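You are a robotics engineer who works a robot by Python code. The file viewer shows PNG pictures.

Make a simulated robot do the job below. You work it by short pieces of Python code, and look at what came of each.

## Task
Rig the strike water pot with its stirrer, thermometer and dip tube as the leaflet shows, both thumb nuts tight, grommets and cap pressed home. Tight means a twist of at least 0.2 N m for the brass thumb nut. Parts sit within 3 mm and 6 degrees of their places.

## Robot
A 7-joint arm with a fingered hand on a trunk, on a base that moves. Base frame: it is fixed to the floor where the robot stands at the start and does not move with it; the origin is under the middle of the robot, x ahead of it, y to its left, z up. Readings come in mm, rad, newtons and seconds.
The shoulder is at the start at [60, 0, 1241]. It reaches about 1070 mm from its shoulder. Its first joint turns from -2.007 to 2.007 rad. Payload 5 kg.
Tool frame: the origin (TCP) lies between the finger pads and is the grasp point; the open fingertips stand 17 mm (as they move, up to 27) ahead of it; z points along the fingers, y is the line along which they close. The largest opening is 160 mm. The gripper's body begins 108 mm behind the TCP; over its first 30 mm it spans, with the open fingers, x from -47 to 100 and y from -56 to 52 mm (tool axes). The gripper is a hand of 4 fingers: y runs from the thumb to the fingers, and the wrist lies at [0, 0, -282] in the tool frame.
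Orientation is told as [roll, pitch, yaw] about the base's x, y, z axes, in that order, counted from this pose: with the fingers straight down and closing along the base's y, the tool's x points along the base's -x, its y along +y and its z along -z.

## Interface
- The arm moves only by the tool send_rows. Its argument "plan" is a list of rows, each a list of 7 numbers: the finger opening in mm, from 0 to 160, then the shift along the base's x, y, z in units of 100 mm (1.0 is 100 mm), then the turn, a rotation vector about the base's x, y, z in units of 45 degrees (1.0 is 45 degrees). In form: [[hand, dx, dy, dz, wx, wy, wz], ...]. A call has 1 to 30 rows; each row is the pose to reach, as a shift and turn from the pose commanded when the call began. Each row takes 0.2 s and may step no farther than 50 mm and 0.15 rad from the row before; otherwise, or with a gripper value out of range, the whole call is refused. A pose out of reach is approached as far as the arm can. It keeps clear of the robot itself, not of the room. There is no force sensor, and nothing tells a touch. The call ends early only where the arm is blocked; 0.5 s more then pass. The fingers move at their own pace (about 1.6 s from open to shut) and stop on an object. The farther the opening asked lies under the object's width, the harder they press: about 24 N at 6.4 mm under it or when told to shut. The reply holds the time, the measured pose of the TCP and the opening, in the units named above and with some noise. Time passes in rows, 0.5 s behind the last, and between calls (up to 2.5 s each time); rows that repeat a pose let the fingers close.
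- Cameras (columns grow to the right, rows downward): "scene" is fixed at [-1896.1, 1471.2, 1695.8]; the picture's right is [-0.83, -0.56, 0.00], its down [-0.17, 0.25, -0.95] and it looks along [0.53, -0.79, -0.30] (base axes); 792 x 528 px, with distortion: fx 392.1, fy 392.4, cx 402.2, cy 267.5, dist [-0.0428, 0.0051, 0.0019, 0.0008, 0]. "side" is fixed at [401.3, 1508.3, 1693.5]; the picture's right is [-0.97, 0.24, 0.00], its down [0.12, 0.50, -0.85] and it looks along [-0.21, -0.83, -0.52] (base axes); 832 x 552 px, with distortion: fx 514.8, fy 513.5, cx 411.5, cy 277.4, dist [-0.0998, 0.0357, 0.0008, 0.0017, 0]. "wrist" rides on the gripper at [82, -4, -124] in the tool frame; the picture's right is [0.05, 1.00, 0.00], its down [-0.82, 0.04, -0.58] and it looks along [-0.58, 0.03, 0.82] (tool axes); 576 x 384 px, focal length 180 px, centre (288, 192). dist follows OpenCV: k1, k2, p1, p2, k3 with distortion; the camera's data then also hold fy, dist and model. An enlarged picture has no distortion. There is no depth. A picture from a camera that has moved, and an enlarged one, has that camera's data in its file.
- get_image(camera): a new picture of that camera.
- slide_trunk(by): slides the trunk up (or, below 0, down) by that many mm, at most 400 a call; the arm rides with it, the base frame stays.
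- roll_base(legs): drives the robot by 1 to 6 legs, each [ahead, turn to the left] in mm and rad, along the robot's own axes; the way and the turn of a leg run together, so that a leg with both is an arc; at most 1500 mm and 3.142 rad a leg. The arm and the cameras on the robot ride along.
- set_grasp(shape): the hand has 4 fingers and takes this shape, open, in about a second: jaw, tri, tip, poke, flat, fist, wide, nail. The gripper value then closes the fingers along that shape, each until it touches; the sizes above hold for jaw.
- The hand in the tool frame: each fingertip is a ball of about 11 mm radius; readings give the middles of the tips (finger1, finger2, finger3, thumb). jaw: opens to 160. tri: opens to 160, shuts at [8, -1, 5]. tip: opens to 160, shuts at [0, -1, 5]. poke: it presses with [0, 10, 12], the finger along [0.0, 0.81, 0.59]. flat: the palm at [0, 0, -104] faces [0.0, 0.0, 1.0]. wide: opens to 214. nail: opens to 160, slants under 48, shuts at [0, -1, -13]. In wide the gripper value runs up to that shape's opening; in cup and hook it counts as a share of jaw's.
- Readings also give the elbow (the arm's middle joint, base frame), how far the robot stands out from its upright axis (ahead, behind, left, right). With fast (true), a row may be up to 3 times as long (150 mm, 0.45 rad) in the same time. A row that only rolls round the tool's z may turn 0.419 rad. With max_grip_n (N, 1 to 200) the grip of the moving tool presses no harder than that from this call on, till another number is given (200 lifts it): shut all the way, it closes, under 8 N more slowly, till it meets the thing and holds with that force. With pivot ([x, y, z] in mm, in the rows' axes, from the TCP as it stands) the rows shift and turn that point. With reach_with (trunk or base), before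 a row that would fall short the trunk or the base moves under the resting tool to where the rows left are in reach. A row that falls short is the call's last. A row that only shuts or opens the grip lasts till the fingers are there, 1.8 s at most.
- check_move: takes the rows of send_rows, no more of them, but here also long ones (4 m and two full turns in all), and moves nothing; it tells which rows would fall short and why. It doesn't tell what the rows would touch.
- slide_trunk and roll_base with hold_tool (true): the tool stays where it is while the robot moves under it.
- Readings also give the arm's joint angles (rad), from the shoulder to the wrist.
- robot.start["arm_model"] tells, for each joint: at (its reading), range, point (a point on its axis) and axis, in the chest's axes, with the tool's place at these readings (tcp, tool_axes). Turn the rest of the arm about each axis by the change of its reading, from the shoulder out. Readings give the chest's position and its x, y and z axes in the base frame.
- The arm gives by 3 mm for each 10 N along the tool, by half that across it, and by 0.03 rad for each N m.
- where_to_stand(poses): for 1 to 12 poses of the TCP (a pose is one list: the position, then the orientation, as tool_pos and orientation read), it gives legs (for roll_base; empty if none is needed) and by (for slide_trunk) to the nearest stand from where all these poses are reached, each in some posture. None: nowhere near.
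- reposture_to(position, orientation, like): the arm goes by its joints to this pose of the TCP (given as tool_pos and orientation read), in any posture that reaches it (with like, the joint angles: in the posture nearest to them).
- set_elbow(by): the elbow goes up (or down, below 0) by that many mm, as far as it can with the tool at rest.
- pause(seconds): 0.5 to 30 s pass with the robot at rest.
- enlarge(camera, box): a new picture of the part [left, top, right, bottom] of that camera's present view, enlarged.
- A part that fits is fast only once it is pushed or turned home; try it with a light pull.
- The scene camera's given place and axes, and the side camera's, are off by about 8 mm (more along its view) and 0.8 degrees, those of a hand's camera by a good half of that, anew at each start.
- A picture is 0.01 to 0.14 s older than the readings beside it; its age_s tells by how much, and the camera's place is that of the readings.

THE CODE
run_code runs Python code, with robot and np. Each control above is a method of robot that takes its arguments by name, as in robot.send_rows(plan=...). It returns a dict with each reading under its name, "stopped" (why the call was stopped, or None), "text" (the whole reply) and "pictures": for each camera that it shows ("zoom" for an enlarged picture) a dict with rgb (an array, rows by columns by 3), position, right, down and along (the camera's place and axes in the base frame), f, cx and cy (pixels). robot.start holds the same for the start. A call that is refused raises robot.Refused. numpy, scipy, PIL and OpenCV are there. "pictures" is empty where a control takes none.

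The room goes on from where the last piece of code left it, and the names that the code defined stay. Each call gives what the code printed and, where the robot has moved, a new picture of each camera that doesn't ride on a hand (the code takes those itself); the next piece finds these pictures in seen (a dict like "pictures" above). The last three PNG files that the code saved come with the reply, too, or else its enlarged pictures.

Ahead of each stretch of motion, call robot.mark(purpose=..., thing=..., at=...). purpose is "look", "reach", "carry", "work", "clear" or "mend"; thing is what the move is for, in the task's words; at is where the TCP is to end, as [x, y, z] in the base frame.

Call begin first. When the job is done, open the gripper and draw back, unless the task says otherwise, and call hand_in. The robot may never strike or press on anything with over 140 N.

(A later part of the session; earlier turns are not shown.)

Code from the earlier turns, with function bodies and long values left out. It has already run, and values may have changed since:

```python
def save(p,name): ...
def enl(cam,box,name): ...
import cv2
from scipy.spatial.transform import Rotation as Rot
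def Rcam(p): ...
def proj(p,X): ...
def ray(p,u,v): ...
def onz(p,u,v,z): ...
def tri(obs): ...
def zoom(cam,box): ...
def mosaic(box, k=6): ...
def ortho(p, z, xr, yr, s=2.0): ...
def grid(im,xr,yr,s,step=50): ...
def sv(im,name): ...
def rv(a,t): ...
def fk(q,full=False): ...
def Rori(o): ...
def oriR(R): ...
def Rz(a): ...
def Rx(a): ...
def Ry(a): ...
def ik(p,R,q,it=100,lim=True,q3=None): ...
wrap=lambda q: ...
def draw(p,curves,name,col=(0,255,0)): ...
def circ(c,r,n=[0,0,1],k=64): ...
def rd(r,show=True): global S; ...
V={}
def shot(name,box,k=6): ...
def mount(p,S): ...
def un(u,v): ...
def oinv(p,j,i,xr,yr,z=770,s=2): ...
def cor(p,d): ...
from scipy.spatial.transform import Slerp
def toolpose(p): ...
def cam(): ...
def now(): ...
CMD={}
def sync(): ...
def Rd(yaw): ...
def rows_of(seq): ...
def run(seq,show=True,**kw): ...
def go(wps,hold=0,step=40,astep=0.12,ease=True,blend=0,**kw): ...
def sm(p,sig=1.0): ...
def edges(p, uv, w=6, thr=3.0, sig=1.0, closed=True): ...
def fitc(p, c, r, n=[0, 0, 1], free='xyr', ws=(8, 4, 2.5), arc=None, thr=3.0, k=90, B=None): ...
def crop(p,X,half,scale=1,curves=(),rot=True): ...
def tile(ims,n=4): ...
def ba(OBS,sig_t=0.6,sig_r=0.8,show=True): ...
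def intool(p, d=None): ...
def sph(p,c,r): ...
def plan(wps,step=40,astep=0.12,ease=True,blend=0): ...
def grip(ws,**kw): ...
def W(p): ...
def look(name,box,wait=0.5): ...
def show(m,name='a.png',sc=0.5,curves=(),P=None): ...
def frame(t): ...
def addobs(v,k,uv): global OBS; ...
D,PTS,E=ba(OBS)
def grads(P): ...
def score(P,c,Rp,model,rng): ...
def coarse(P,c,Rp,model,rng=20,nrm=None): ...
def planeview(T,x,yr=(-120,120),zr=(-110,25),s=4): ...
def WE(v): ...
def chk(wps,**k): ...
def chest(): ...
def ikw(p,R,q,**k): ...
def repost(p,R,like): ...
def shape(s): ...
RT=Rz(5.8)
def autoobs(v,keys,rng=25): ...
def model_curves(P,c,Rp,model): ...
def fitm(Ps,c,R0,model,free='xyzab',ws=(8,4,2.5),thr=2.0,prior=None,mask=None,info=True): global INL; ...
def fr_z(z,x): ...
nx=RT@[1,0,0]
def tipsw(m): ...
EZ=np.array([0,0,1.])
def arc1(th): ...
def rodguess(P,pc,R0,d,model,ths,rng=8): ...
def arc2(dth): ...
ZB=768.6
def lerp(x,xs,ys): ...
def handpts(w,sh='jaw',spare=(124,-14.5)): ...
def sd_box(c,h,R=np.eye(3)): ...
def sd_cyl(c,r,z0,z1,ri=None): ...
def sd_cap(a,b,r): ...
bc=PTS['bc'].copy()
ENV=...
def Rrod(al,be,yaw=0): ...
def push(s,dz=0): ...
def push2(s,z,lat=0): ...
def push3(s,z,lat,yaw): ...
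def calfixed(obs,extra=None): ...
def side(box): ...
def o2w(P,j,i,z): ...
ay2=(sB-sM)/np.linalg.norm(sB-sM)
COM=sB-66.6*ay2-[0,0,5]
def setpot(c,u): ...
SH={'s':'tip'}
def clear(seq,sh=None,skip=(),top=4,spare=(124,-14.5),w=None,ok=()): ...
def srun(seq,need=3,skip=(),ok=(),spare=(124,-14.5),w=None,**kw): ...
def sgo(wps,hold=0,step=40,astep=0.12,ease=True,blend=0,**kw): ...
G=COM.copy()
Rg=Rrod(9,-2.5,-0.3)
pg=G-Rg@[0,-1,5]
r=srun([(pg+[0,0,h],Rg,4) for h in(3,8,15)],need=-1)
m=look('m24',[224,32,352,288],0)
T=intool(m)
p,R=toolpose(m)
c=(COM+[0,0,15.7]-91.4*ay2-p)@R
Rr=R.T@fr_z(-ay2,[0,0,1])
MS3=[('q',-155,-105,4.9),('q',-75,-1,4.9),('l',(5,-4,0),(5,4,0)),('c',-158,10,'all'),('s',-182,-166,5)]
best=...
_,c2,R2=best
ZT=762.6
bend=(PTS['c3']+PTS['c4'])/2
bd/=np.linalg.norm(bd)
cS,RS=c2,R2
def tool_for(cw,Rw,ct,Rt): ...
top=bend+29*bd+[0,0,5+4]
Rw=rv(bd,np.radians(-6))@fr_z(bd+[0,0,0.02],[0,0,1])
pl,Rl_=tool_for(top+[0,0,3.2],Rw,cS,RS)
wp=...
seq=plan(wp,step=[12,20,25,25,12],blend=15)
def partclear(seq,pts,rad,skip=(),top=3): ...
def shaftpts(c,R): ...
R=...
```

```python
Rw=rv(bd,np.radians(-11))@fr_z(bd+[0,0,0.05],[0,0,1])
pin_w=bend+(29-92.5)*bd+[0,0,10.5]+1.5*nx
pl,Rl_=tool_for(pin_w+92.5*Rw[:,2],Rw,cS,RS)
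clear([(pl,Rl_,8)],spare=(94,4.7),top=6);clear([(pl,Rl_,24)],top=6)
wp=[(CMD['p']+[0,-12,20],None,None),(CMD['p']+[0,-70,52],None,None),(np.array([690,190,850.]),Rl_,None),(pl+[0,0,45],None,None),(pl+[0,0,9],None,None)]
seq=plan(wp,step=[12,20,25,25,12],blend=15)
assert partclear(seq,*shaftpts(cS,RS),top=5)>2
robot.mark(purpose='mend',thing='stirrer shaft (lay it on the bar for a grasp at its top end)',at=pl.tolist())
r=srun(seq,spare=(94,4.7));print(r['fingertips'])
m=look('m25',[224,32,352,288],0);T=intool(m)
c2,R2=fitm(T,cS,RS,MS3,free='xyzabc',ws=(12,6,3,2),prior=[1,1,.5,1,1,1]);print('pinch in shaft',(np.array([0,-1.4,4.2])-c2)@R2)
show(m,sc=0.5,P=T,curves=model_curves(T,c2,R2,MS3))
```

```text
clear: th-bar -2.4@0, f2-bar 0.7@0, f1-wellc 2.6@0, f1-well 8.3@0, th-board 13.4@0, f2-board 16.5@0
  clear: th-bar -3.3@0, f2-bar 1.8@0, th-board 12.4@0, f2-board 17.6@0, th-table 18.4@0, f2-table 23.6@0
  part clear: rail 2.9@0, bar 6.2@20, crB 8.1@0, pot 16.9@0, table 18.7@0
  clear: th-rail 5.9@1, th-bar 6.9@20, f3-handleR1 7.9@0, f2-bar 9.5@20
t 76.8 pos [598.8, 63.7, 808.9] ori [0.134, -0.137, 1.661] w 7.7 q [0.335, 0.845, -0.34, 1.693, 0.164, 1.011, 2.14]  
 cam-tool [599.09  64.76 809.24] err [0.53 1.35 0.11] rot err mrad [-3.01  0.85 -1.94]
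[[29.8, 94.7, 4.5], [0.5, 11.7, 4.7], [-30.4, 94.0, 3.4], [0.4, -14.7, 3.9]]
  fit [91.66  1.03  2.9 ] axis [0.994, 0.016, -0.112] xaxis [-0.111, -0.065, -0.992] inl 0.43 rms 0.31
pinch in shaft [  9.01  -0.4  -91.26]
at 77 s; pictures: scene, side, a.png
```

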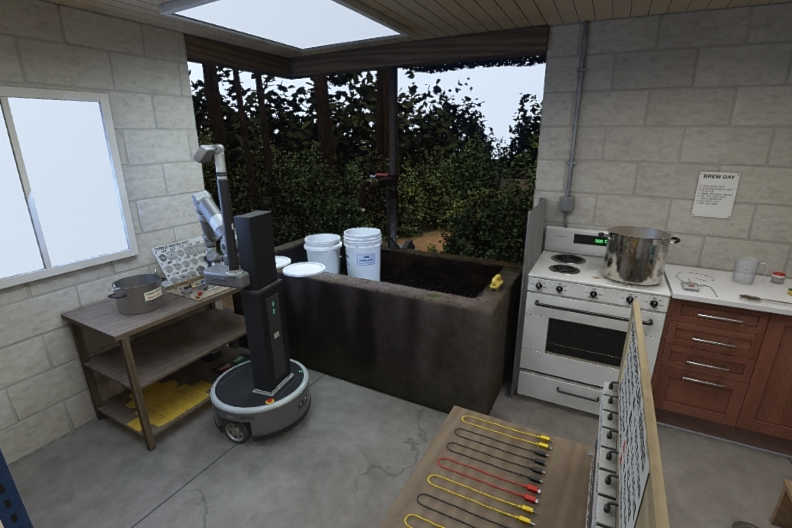

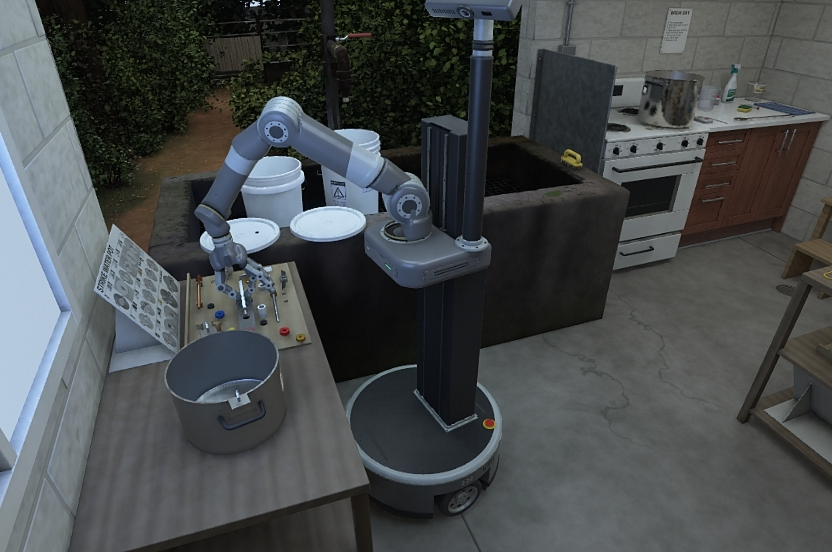

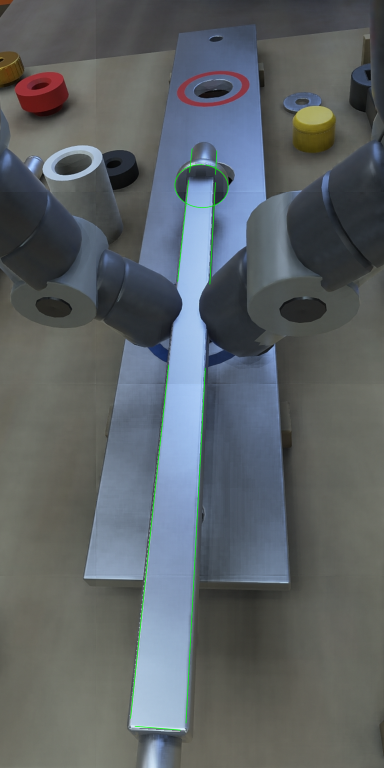

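```python
A,B=V['m24']['rgb'],V['m25']['rgb']
def rr_(im): return np.ascontiguousarray(np.rot90(im,2))
A,B=rr_(A),rr_(B)
sv(np.vstack([np.hstack([cv2.resize(I[y:y+200,x:x+200],None,fx=2,fy=2,interpolation=cv2.INTER_CUBIC) for x,y in((305,250),(285,520),(215,1336))]) for I in(A,B)]),'a.png')
```

```text
at 77 s; pictures: a.png
```

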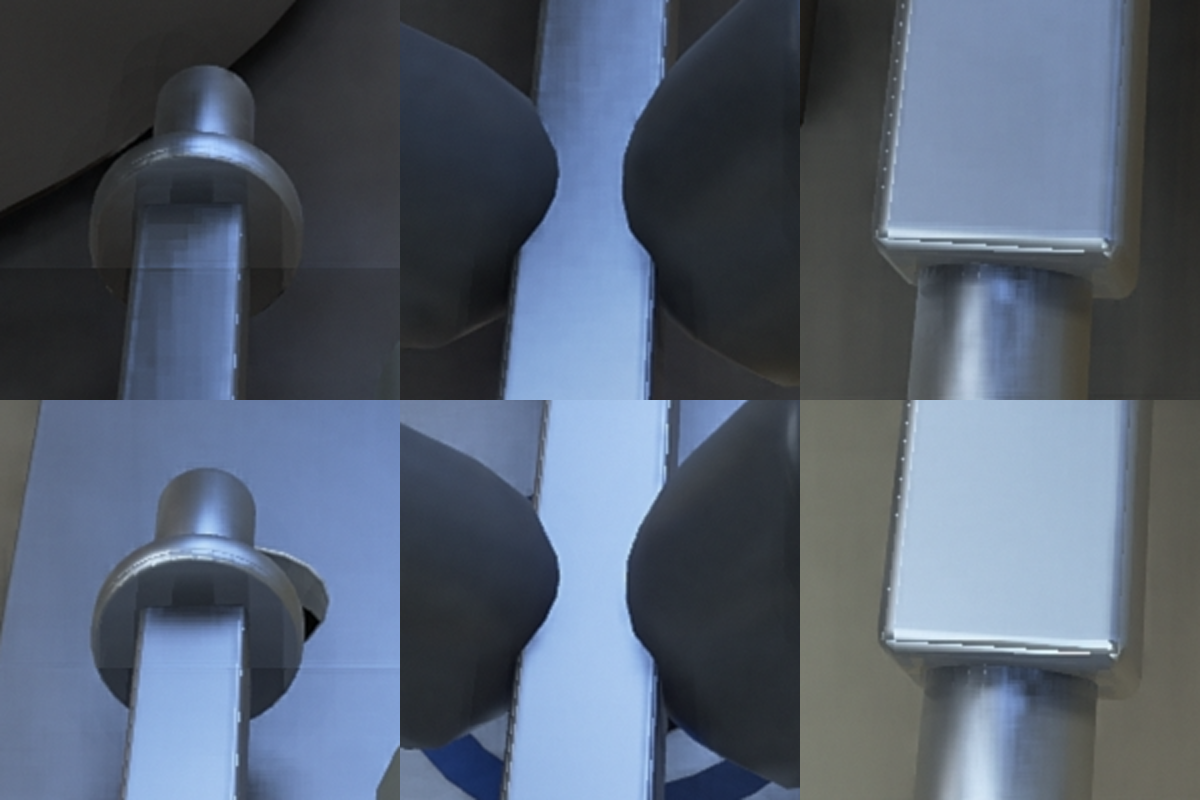

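```python
pd=pl+[-0.3,-1,2]
r=srun([(pd+[0,0,4],Rl_,4),(pd+[0,0,1.5],Rl_,4),(pd,Rl_,4),(pd,Rl_,4),(pd,Rl_,12),(pd,Rl_,16),(pd,Rl_,24)],need=-2,spare=(94,4.7),show=False)
Rg=Rrod(15,-1.5);pc=bend+14*bd+[0,0,4.7];pg=pc-Rg@[0,-1,5]
r=sgo([(pd+[0,-3,25],None,24),(pg+[0,-5,62],Rg,24)],step=[12,22],need=-1)
r=shape('jaw');SH['s']='jaw'
m=look('m26',[192,64,384,320]);P=W(m)
sv(grid(ortho(P,792,(560,650),(-60,180),5),(560,650),(-60,180),5,20),'a.png');show(m,'b.png',0.45)
z=side([215,275,275,335]);save(z,'c.png')
```

```text
clear: th-bar -1.4@6, f2-bar 2.5@2, f1-wellc 4.6@2, f1-well 10.5@2
  clear: th-bar 3.5@0, f2-bar 8.7@0, th-board 19.3@0, f2-board 24.5@0
t 81.4 pos [603.6, -19.2, 856.4] ori [0.029, -0.26, 1.664] w 24.6 q [0.571, 0.815, -0.311, 1.587, 0.173, 1.187, 1.868]  
 cam-tool [603.04 -19.19 856.23] err [-1.14  0.48  0.34] rot err mrad [-0.06  3.07  1.72]
t 82.3 pos [603.9, -19.7, 856.1] ori [0.029, -0.26, 1.664] w 159.9 q [0.571, 0.817, -0.311, 1.587, 0.173, 1.187, 1.868]  
[[29.8, 91.8, 6.6], [-0.4, 87.1, 8.2], [-30.2, 89.2, 9.2], [0.1, -88.4, 6.9]]
at 83 s; pictures: scene, side, a.png, b.png, c.png
```

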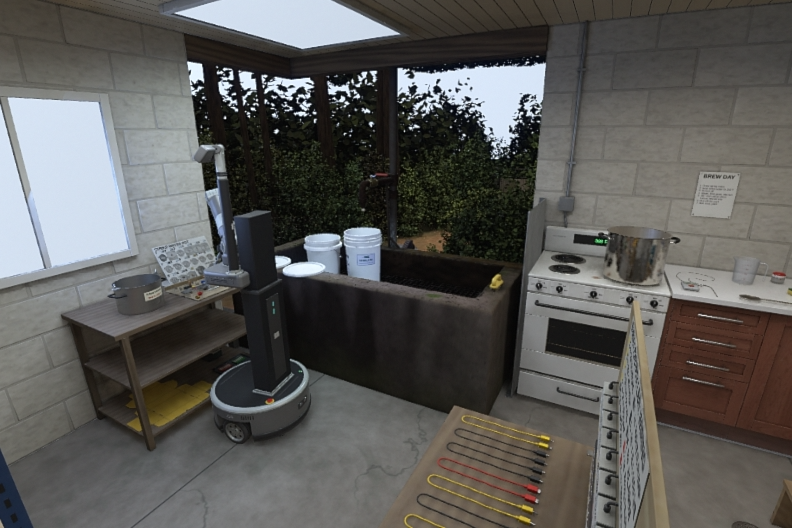

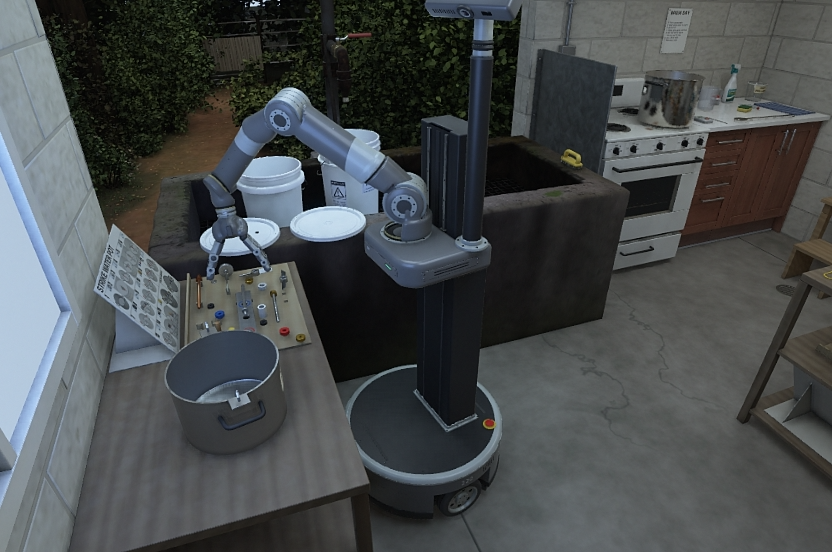

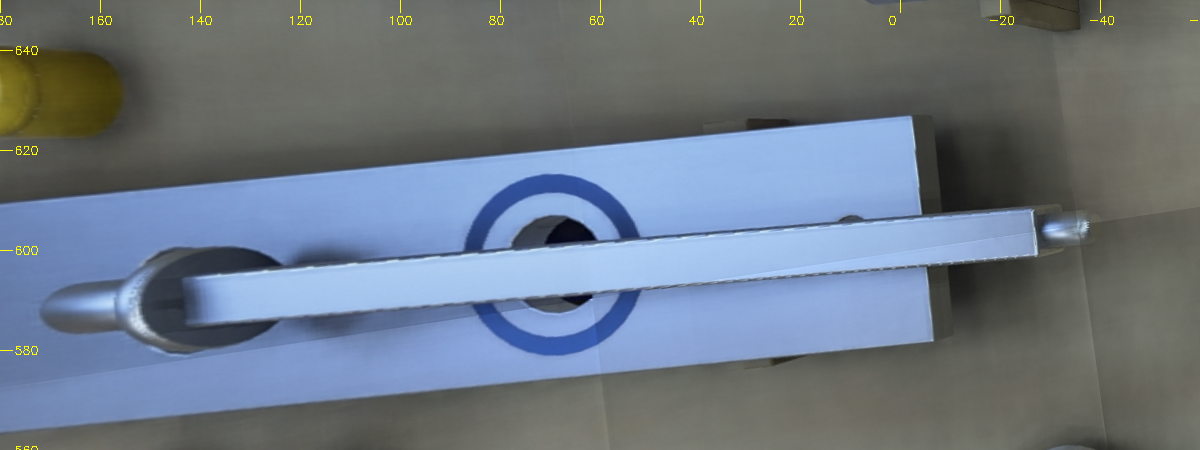

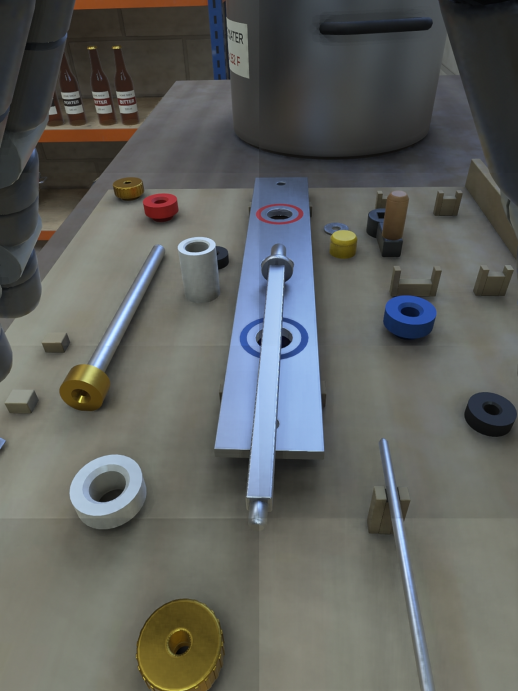

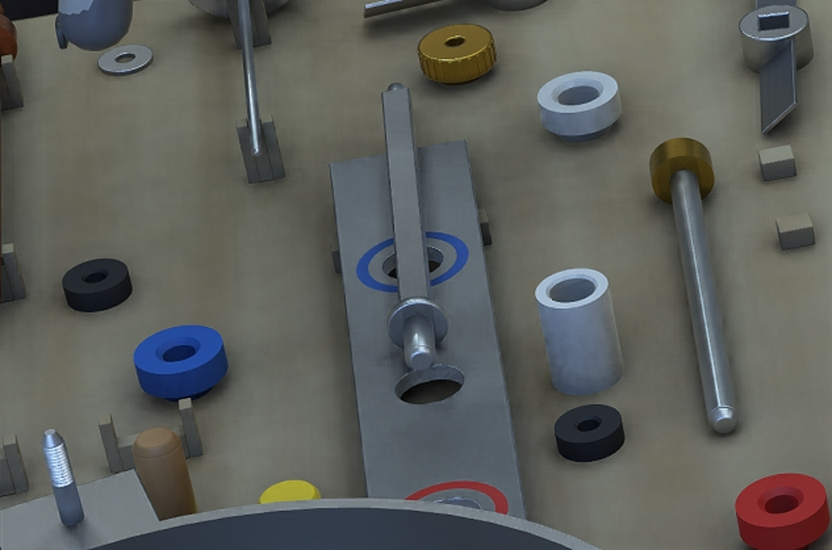

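```python
P=W(V['m26'])
def o2w(P,j,i,z): return onz(P,*oinv(P,j,i,(560,650),(-60,180),792,5),z)
sA=o2w(P,1035,232,793.2);sB=o2w(P,187,301,799.2);print(sA,sB,np.linalg.norm(sA-sB))
az=(sA-sB)/np.linalg.norm(sA-sB);Rs=fr_z(az,[0,0,1]);cs=sA-5*Rs[:,0]
yaw=np.degrees(np.arctan2(az[0],-az[1]))-5.8;print(yaw)
Rg=Rrod(15,-2,yaw);pc=cs-15.5*az+[0,0,0.8];pg=pc-Rg@[0,-1,5]
robot.mark(purpose='reach',thing='stirrer shaft',at=pg.tolist())
r=sgo([(pg+[0,-3,35],Rg,22),(pg+[0,-1,12],Rg,22),(pg,Rg,22)],step=[4,7,4],need=0)
m=look('m27',[224,96,352,256],0);P=W(m);tips=tipsw(m);print((tips-cs)@Rs)
show(m,sc=0.7,P=P,curves=model_curves(P,cs,Rs,MS3))
```

```text
[603.63 -27.86 793.2 ] [591.19 130.44 799.2 ] 158.90358500373148
-1.3045288943822877
  clear: f3-bar 1.8@14, f1-board 2.0@14, f2-bar 3.0@14, th-bar 3.4@14
t 86.2 pos [600.0, -12.8, 794.4] ori [0.035, -0.264, 1.638] w 22.1 q [0.592, 0.909, -0.271, 1.595, 0.25, 1.063, 1.895]  
 cam-tool [601.44 -12.1  794.5 ] err [-0.23  1.48  0.05] rot err mrad [ 0.74 -1.75 -4.48]
[[ -5.61  22.69  12.29]
 [  0.52  23.12 -17.6 ]
 [  7.6   21.52 -46.94]
 [  0.83 -23.11 -16.81]]
at 86 s; pictures: scene, side, a.png
```

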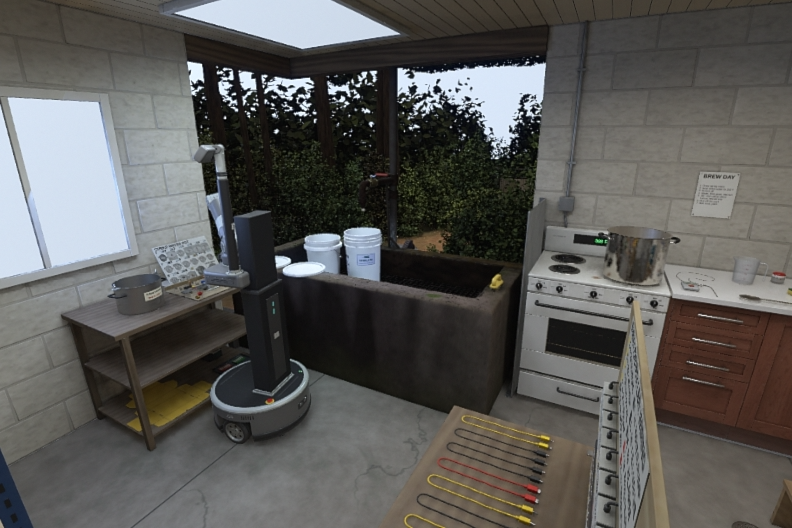

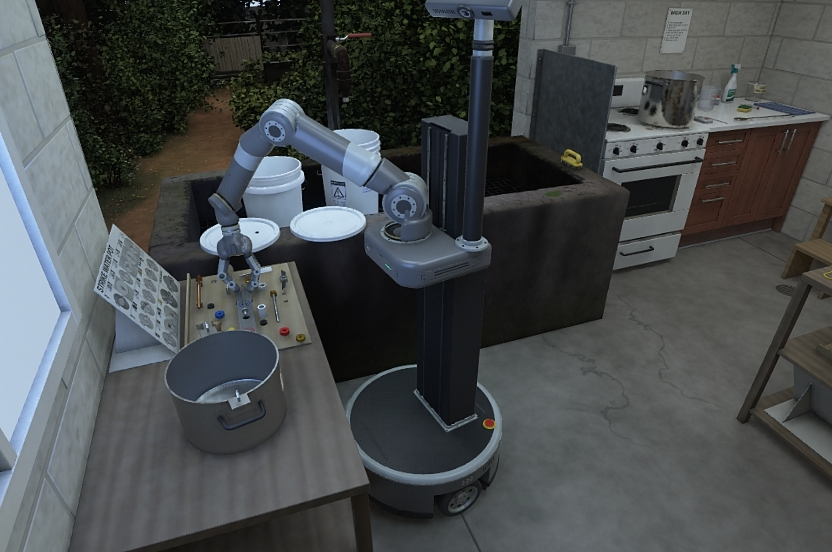

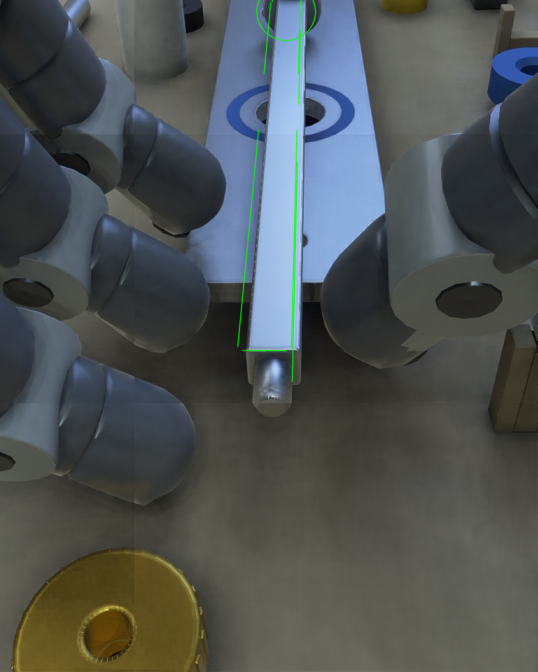

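```python
pg=pg+1.3*nx;cs=cs+1.0*nx
r=run([(pg,Rg,17),(pg,Rg,13),(pg,Rg,3),(pg,Rg,3)],show=False);print(r['fingertips'],r['width'])
m=look('m28',[224,96,352,288],0);T=intool(m);p,R=toolpose(m)
cS,RS=(cs-p)@R,R.T@Rs
F0=cs-186*az
lat=np.cross(EZ,az);lat/=np.linalg.norm(lat)
def raisepose(th,psi,F):
    Q=Rz(psi)@rv(lat,-np.radians(th));return (F+Q@(pg-F0),Q@Rg,3)
print(raisepose(5,0,F0)[0]-pg)
robot.mark(purpose='carry',thing='stirrer shaft',at=[608,547,958])
r=run([raisepose(1,0,F0+[0,0,.5]),raisepose(2.5,0,F0+[0,0,2]),raisepose(4.5,0,F0+[0,0,4]),raisepose(6,0,F0+[0,0,5])]);print(r['fingertips'],r['width'])
m2_=look('m29',[224,96,352,288],0)
sv(np.hstack([rr_(m['rgb']),rr_(m2_['rgb'])])[::,::],'a.png')
```

```text
[[30.3, 11.6, 5.3], [0.6, 16.4, 6.4], [-29.4, 12.9, 4.8], [0.7, -11.0, 0.9]] 11.8
[-0.05  0.58 14.96]
t 89.1 pos [602.4, -13.6, 817.8] ori [0.035, -0.157, 1.643] w 10.9 q [0.496, 0.841, -0.333, 1.658, 0.227, 0.993, 1.983]  
 cam-tool [602.53 -12.24 817.59] err [-0.38  0.35  0.19] rot err mrad [ 0.75  2.19 -0.34]
[[30.3, 11.6, 5.3], [0.6, 16.4, 6.4], [-30.3, 11.4, 4.2], [0.7, -11.0, 0.9]] 10.9
at 89 s; pictures: scene, side, a.png
```

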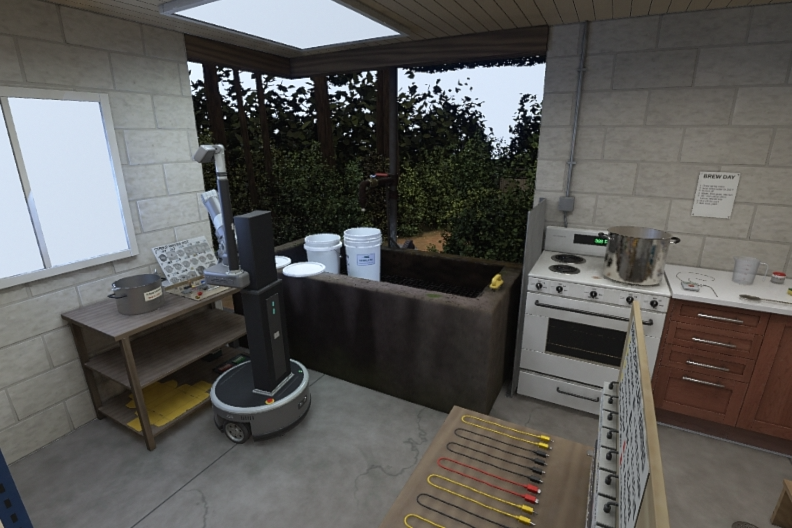

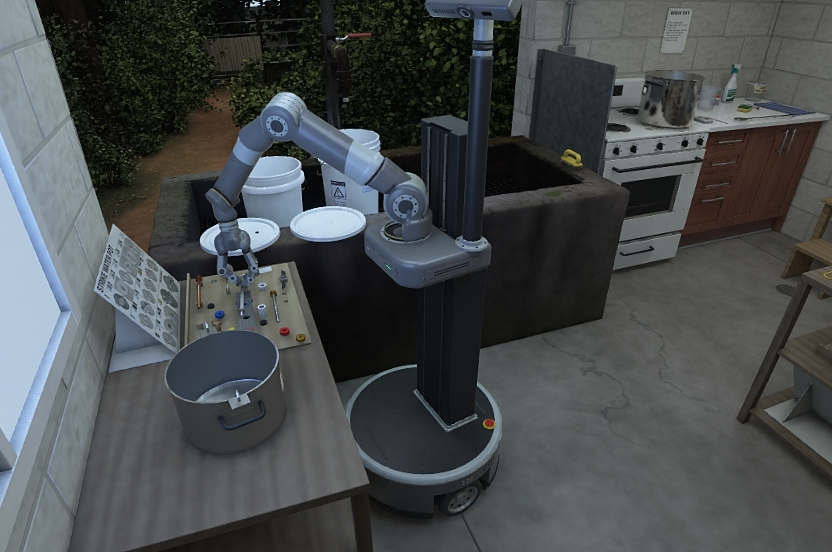

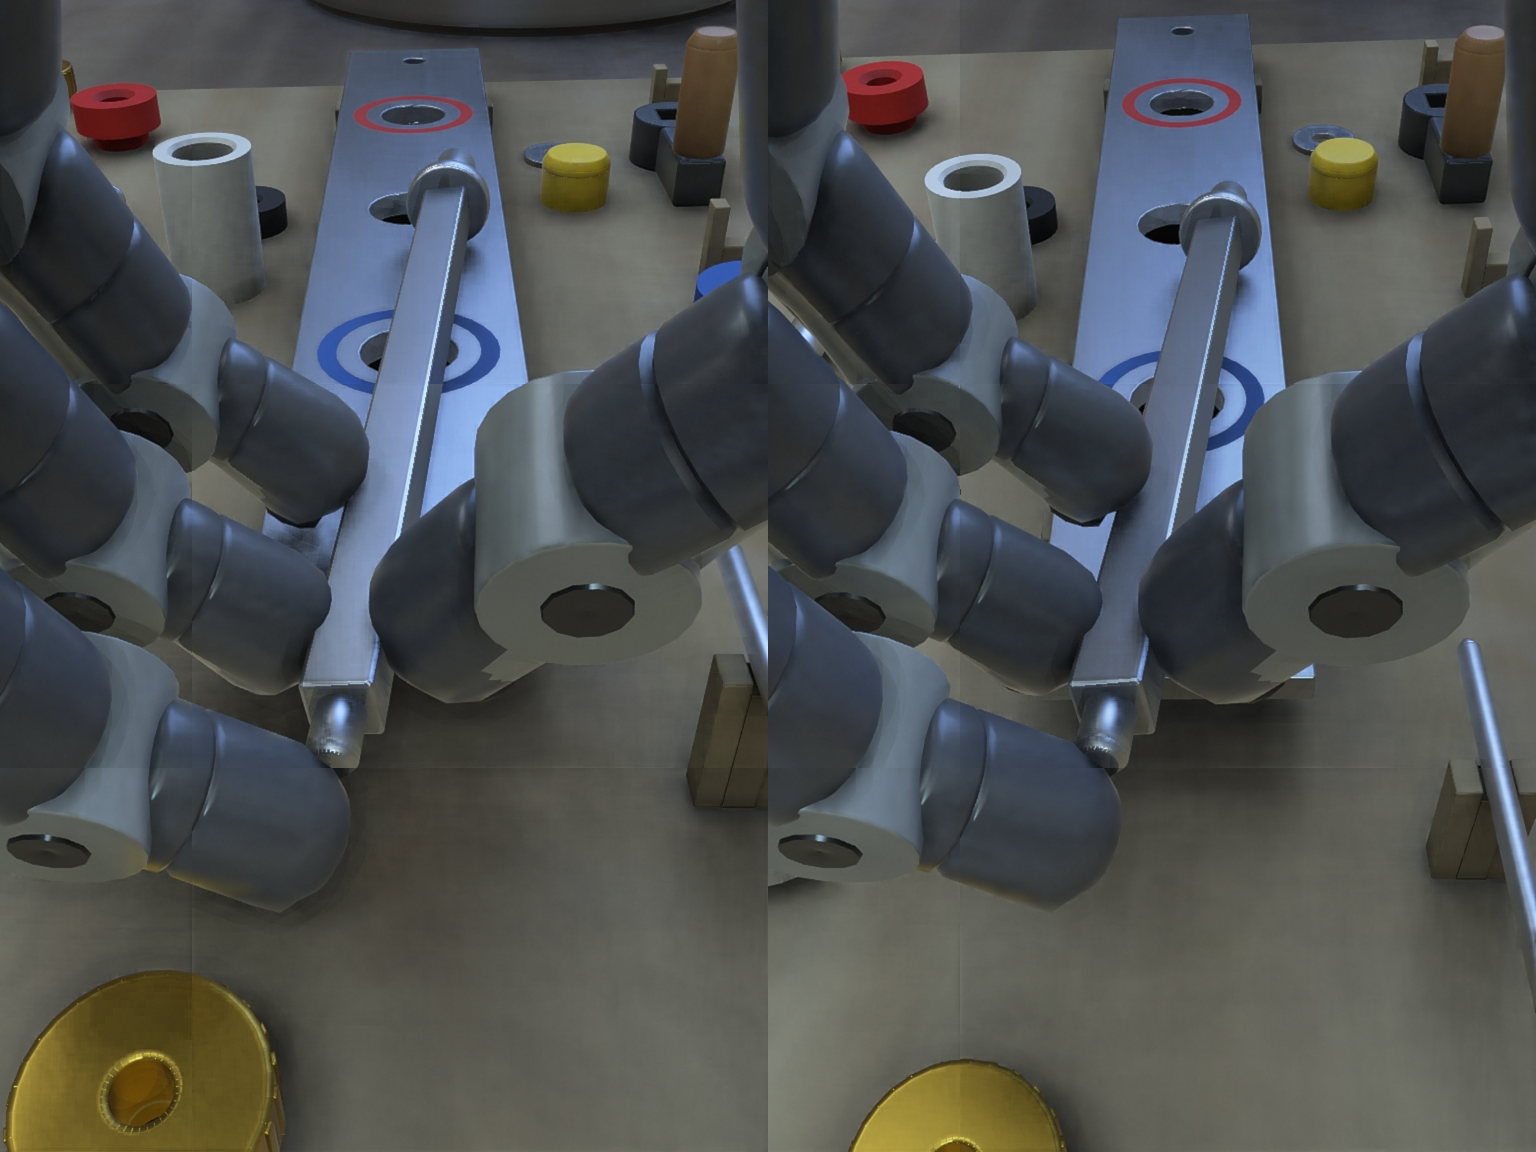

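```python
m=V['m29'];P=W(m);H,Wd=m['rgb'].shape[:2]
def unr(m,u,v,sc=1): H,Wd=m['rgb'].shape[:2];return np.array([Wd-(u+.5)/sc,H-(v+.5)/sc])
zs=side([222,280,272,330])
tips=tipsw(m)
colw=unr(m,1221-768,233)
col0=onz(P,*colw,794.3);print(col0)
draw(zs,[circ(col0,10,az),col0],'a.png')
```

```text
[602.18 133.14 794.3 ]
at 89 s; pictures: a.png
```

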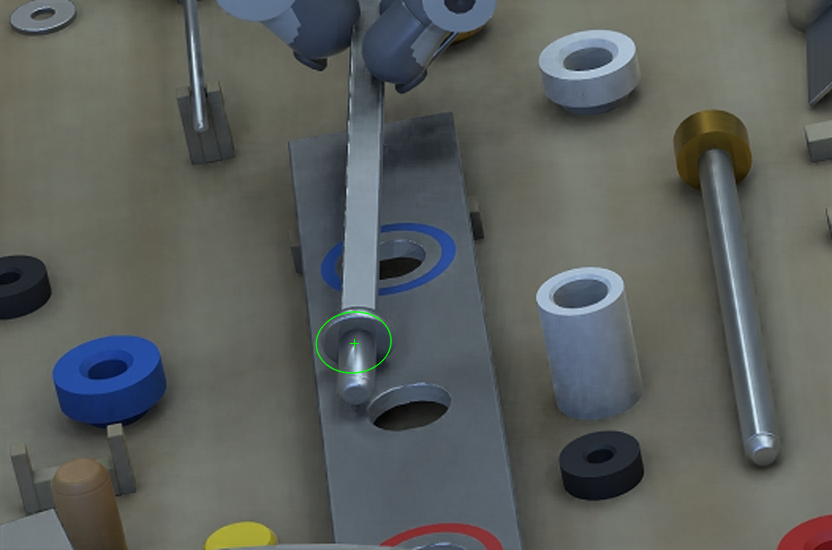

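```python
p0,R0=toolpose(m);pinch=p0+R0@[0,2.4,5];col=np.array([601.6,131.5,793.6]);az=(pinch-col)/np.linalg.norm(pinch-col)
F0=col-26.5*az;th0=np.degrees(np.arcsin(az[2]));print(pinch,F0,th0,np.linalg.norm(pinch-F0))
lat=np.cross(EZ,az);lat/=np.linalg.norm(lat);ah=np.r_[az[:2],0]/np.linalg.norm(az[:2])
pC,RC=CMD['p'].copy(),CMD['R'].copy()
def rp(th,psi,F):
    Q=Rz(psi)@rv(lat,-np.radians(th-th0));return (F+Q@(pC-F0),Q@RC,3)
def Fz(th): t=np.radians(th);return 784.3+max(9.2*np.cos(t)-25*np.sin(t),4.2*np.cos(t)+0.3)
F1=F0+36*ah
def path(kn):
    seq=[rp(th,0,np.r_[(F0+d*ah)[:2],Fz(th)]) for th,d in((8,5),(9,14),(10.5,24),(12.5,32),(15,36))]
    t=np.linspace(0,1,400);th=np.interp(t,np.linspace(0,1,len(kn)),[k[0] for k in kn]);ps=np.interp(t,np.linspace(0,1,len(kn)),[k[1] for k in kn])
    from scipy.ndimage import gaussian_filter1d as gf
    s=np.r_[0,np.cumsum(np.hypot(np.diff(th),np.diff(ps)))];n=int(np.ceil(s[-1]/6.2))
    for u in np.linspace(0,s[-1],n+1)[1:]:
        a,b=np.interp(u,s,th),np.interp(u,s,ps);seq.append(rp(a,b,np.r_[F1[:2],Fz(a)]))
    return seq
def jpath(seq,q=None,every=3):
    q=np.array(S['joint angles'] if q is None else q);out=[]
    for p,R,w in seq: q,e=ikw(p,R,q,lim=False);out.append(q)
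    out=np.array(out);print(out[::-every][::-1]);return out
def chkseq(seq): print(robot.check_move(plan=rows_of(seq))['text'][:420])
for kn in ([(15,0),(28,40),(45,78),(65,92),(90,100)],[(15,0),(25,50),(40,95),(62,105),(90,105)]):
    seq=path(kn);print(len(seq));jpath(seq);chkseq(seq[:30]);clear(seq,ok=('f3-bar',))
sv(np.zeros((8,8,3),np.uint8),'a.png')
```

```text
[599.89 -11.65 812.75] [601.91 157.76 790.09] 7.617952901515367 170.93669118510843
27
[[ 0.49  0.84 -0.36  1.64  0.2   0.98  2.  ]
 [ 0.4   0.82 -0.41  1.63  0.12  0.94  2.03]
 [ 0.33  0.82 -0.4   1.58  0.02  0.89  1.93]
 [ 0.26  0.78 -0.36  1.61 -0.05  0.76  1.83]
 [ 0.2   0.69 -0.33  1.74 -0.08  0.52  1.76]
 [ 0.22  0.58 -0.23  1.91 -0.09  0.24  1.65]
 [ 0.33  0.44 -0.1   2.2  -0.07 -0.23  1.65]
 [ 0.52  0.42 -0.    2.47 -0.09 -0.85  1.78]
 [ 0.73  0.62  0.01  2.61 -0.06 -1.63  1.91]]
would fall short: row 26, 27 (row 26: joint 4 at its end (1 is at the shoulder); short by 10.0 mm and 0.052 rad; the last pose is in reach with the trunk moved by 50.0 mm; with reach_with the robot looks for a place from which the rows are in reach)
fingertips at the last pose, as now bent (base frame): [[611.0, 116.0, 985.0], [604.0, 109.0, 957.0], [594.0, 110.0, 928.0], [596.0, 135.0, 956.0]]
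  clear: f1-nutF 19.3@1, f2-bar 22.5@0, th-bar 22.9@0, th-thcA 27.3@0
30
[[ 0.49  0.84 -0.36  1.64  0.2   0.98  2.  ]
 [ 0.41  0.83 -0.4   1.62  0.13  0.95  2.02]
 [ 0.37  0.85 -0.37  1.53  0.02  0.95  1.88]
 [ 0.33  0.84 -0.31  1.5  -0.05  0.89  1.73]
 [ 0.3   0.78 -0.25  1.56 -0.09  0.74  1.6 ]
 [ 0.3   0.69 -0.16  1.7  -0.1   0.54  1.46]
 [ 0.43  0.6   0.03  1.85 -0.08  0.34  1.24]
 [ 0.89  0.5   0.48  2.16 -0.   -0.12  1.12]
 [ 1.38  0.6   0.82  2.42 -0.18 -0.61  1.23]
 [ 1.61  0.86  0.78  2.57 -0.38 -1.11  1.25]]
would fall short: row 30 (row 30: joint 4 at its end (1 is at the shoulder); short by 11.0 mm and 0.052 rad; the last pose is in reach with the trunk moved by 50.0 mm; with reach_with the robot looks for a place from which the rows are in reach)
fingertips at the last pose, as now bent (base frame): [[611.0, 117.0, 985.0], [605.0, 109.0, 957.0], [595.0, 109.0, 928.0], [595.0, 134.0, 956.0]]
  clear: f1-nutF 19.3@1, f2-bar 22.5@0, th-bar 22.9@0, th-thcA 27.3@0
at 89 s; pictures: scene, side, a.png
```

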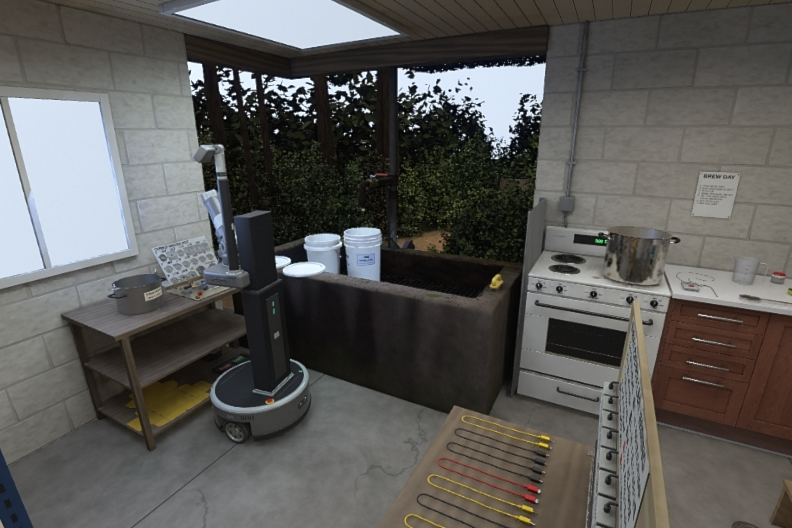

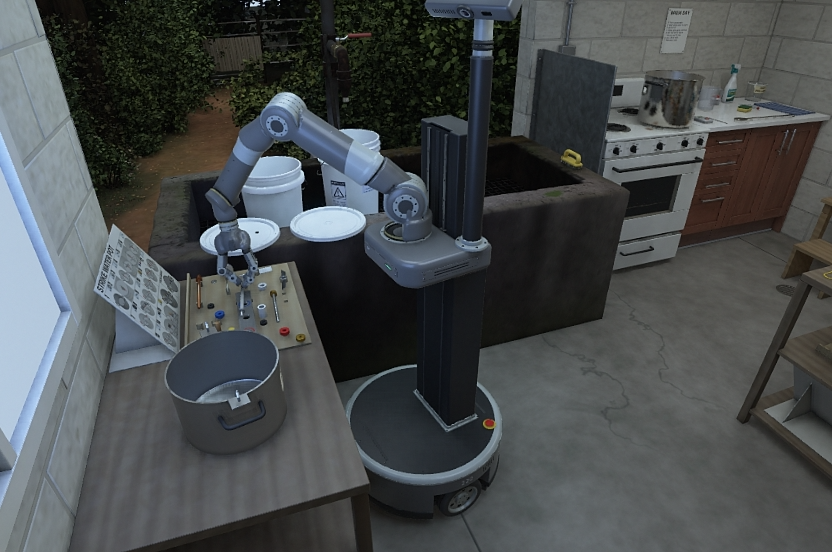

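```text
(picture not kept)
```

```python
seq=path([(15,0),(28,40),(45,78),(65,92),(90,100)])
def elev(R): return np.degrees(np.arcsin((R@RC.T@az)[2]))
print([round(elev(R)) for p,R,w in seq])
r=srun(seq[:14]);print(r['fingertips'],r['width'])
m=look('m30',[224,96,352,288],0)
sv(cv2.resize(np.hstack([rr_(V['m29']['rgb']),rr_(m['rgb'])])[:900],None,fx=.7,fy=.7,interpolation=cv2.INTER_AREA),'a.png')
```

```text
[8, 9, 10, 12, 15, 17, 19, 21, 23, 24, 26, 28, 31, 33, 36, 38, 41, 43, 46, 51, 56, 61, 67, 73, 78, 84, 90]
  clear: f1-nutF 19.3@1, f3-bar 22.0@0, f2-bar 22.5@0, th-bar 22.9@0
t 92.4 pos [714.7, 36.1, 886.1] ori [0.074, 0.282, 2.552] w 9.8 q [0.206, 0.723, -0.346, 1.688, -0.079, 0.618, 1.782]  
 cam-tool [714.87  37.77 884.16] err [ 1.21  2.67 -2.3 ] rot err mrad [0.96 6.83 5.61]
[[29.7, 10.2, 4.7], [0.6, 16.4, 6.4], [-29.6, 11.6, 5.3], [0.7, -11.0, 0.9]] 9.8
at 92 s; pictures: scene, side, a.png
```

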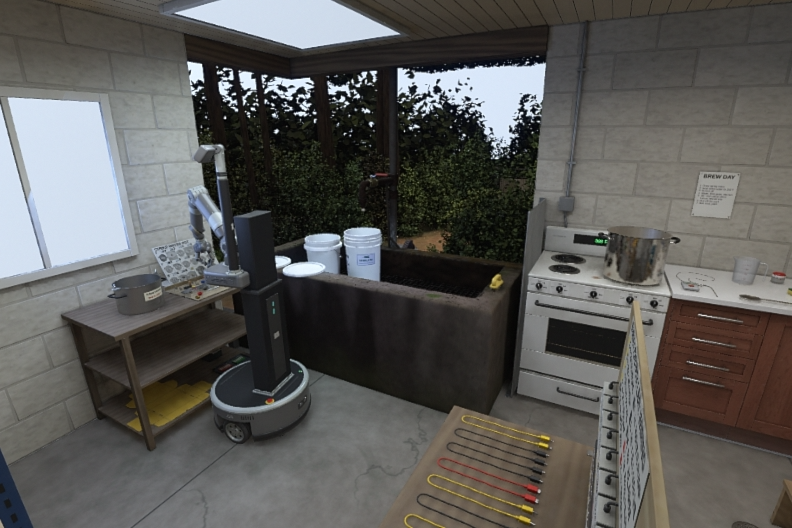

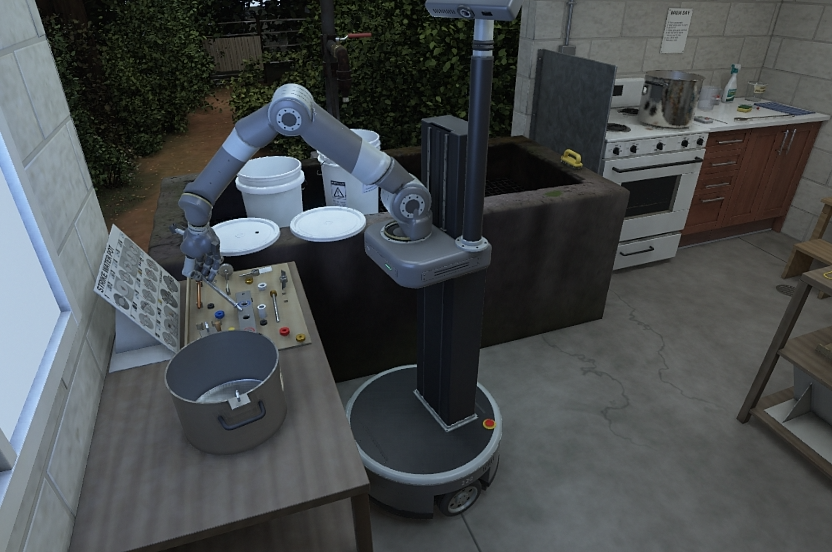

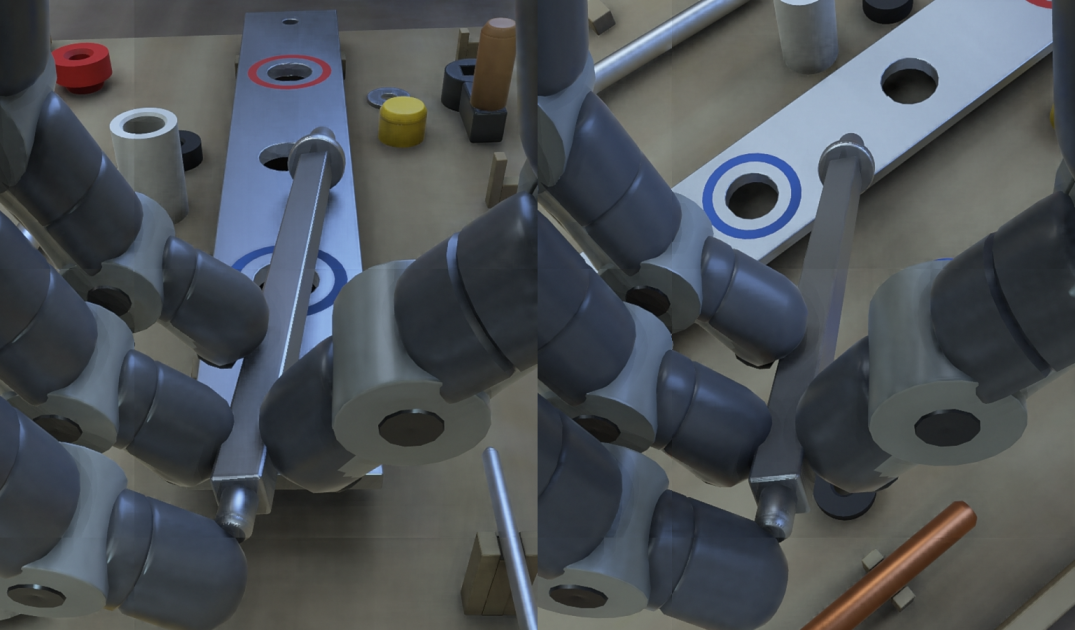

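```python
s1_=seq[14:23];pE,RE,_=s1_[-1]
Rv=rp(90,104,F1)[1]
sl=Slerp([0,1],Rot.from_matrix([RE,Rv]))
s2_=[(pE+d,sl(t).as_matrix(),3) for d,t in(([2,3,10],.2),([8,8,26],.42),([16,16,48],.64),([24,26,72],.84),([30,36,92],.96),([32,42,102],1))]
cS=np.array([0,2.4,5])+17*(RC.T@az);RS=RC.T@fr_z(az,[0,0,1])
jpath(s1_+s2_);chkseq(s1_+s2_);assert partclear(s1_+s2_,*shaftpts(cS,RS),skip=('bar',))>3
r=srun(s1_+s2_);print(r['fingertips'],r['width'])
m=look('m31',[224,96,352,288])
sv(cv2.resize(np.hstack([rr_(V['m30']['rgb']),rr_(m['rgb'])])[:900],None,fx=.7,fy=.7,interpolation=cv2.INTER_AREA),'a.png')
p,R=toolpose(m);zs=side([170,215,310,310]);draw(zs,model_curves(zs,p+R@cS,R@RS,MS3),'b.png')
```

```text
[[ 0.19  0.61 -0.27  1.86 -0.09  0.34  1.7 ]
 [ 0.28  0.48 -0.15  2.1  -0.07 -0.05  1.63]
 [ 0.47  0.41 -0.01  2.38 -0.11 -0.62  1.74]
 [ 0.58  0.42  0.04  2.42 -0.18 -1.01  1.87]
 [ 0.6   0.38  0.08  2.42 -0.19 -1.13  1.92]]
every row is in reach
fingertips at the last pose, as now bent (base frame): [[712.0, 163.0, 1077.0], [706.0, 154.0, 1048.0], [696.0, 155.0, 1019.0], [696.0, 180.0, 1047.0]]
  part clear: board 16.4@0, table 22.4@0, gblue 27.4@10
  clear: 
t 95.7 pos [698.4, 168.4, 1048.9] ori [0.299, 1.268, -2.644] w 6.9 q [0.579, 0.379, 0.056, 2.419, -0.199, -1.133, 1.939]  
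 cam-tool [ 697.66  169.92 1047.89] err [ 0.32  1.05 -0.58] rot err mrad [2.1  3.83 0.72]
[[30.1, 9.3, 5.0], [0.6, 16.4, 6.4], [-29.9, 10.6, 4.4], [0.1, -10.9, 2.1]] 6.9
at 96 s; pictures: scene, side, a.png, b.png
```

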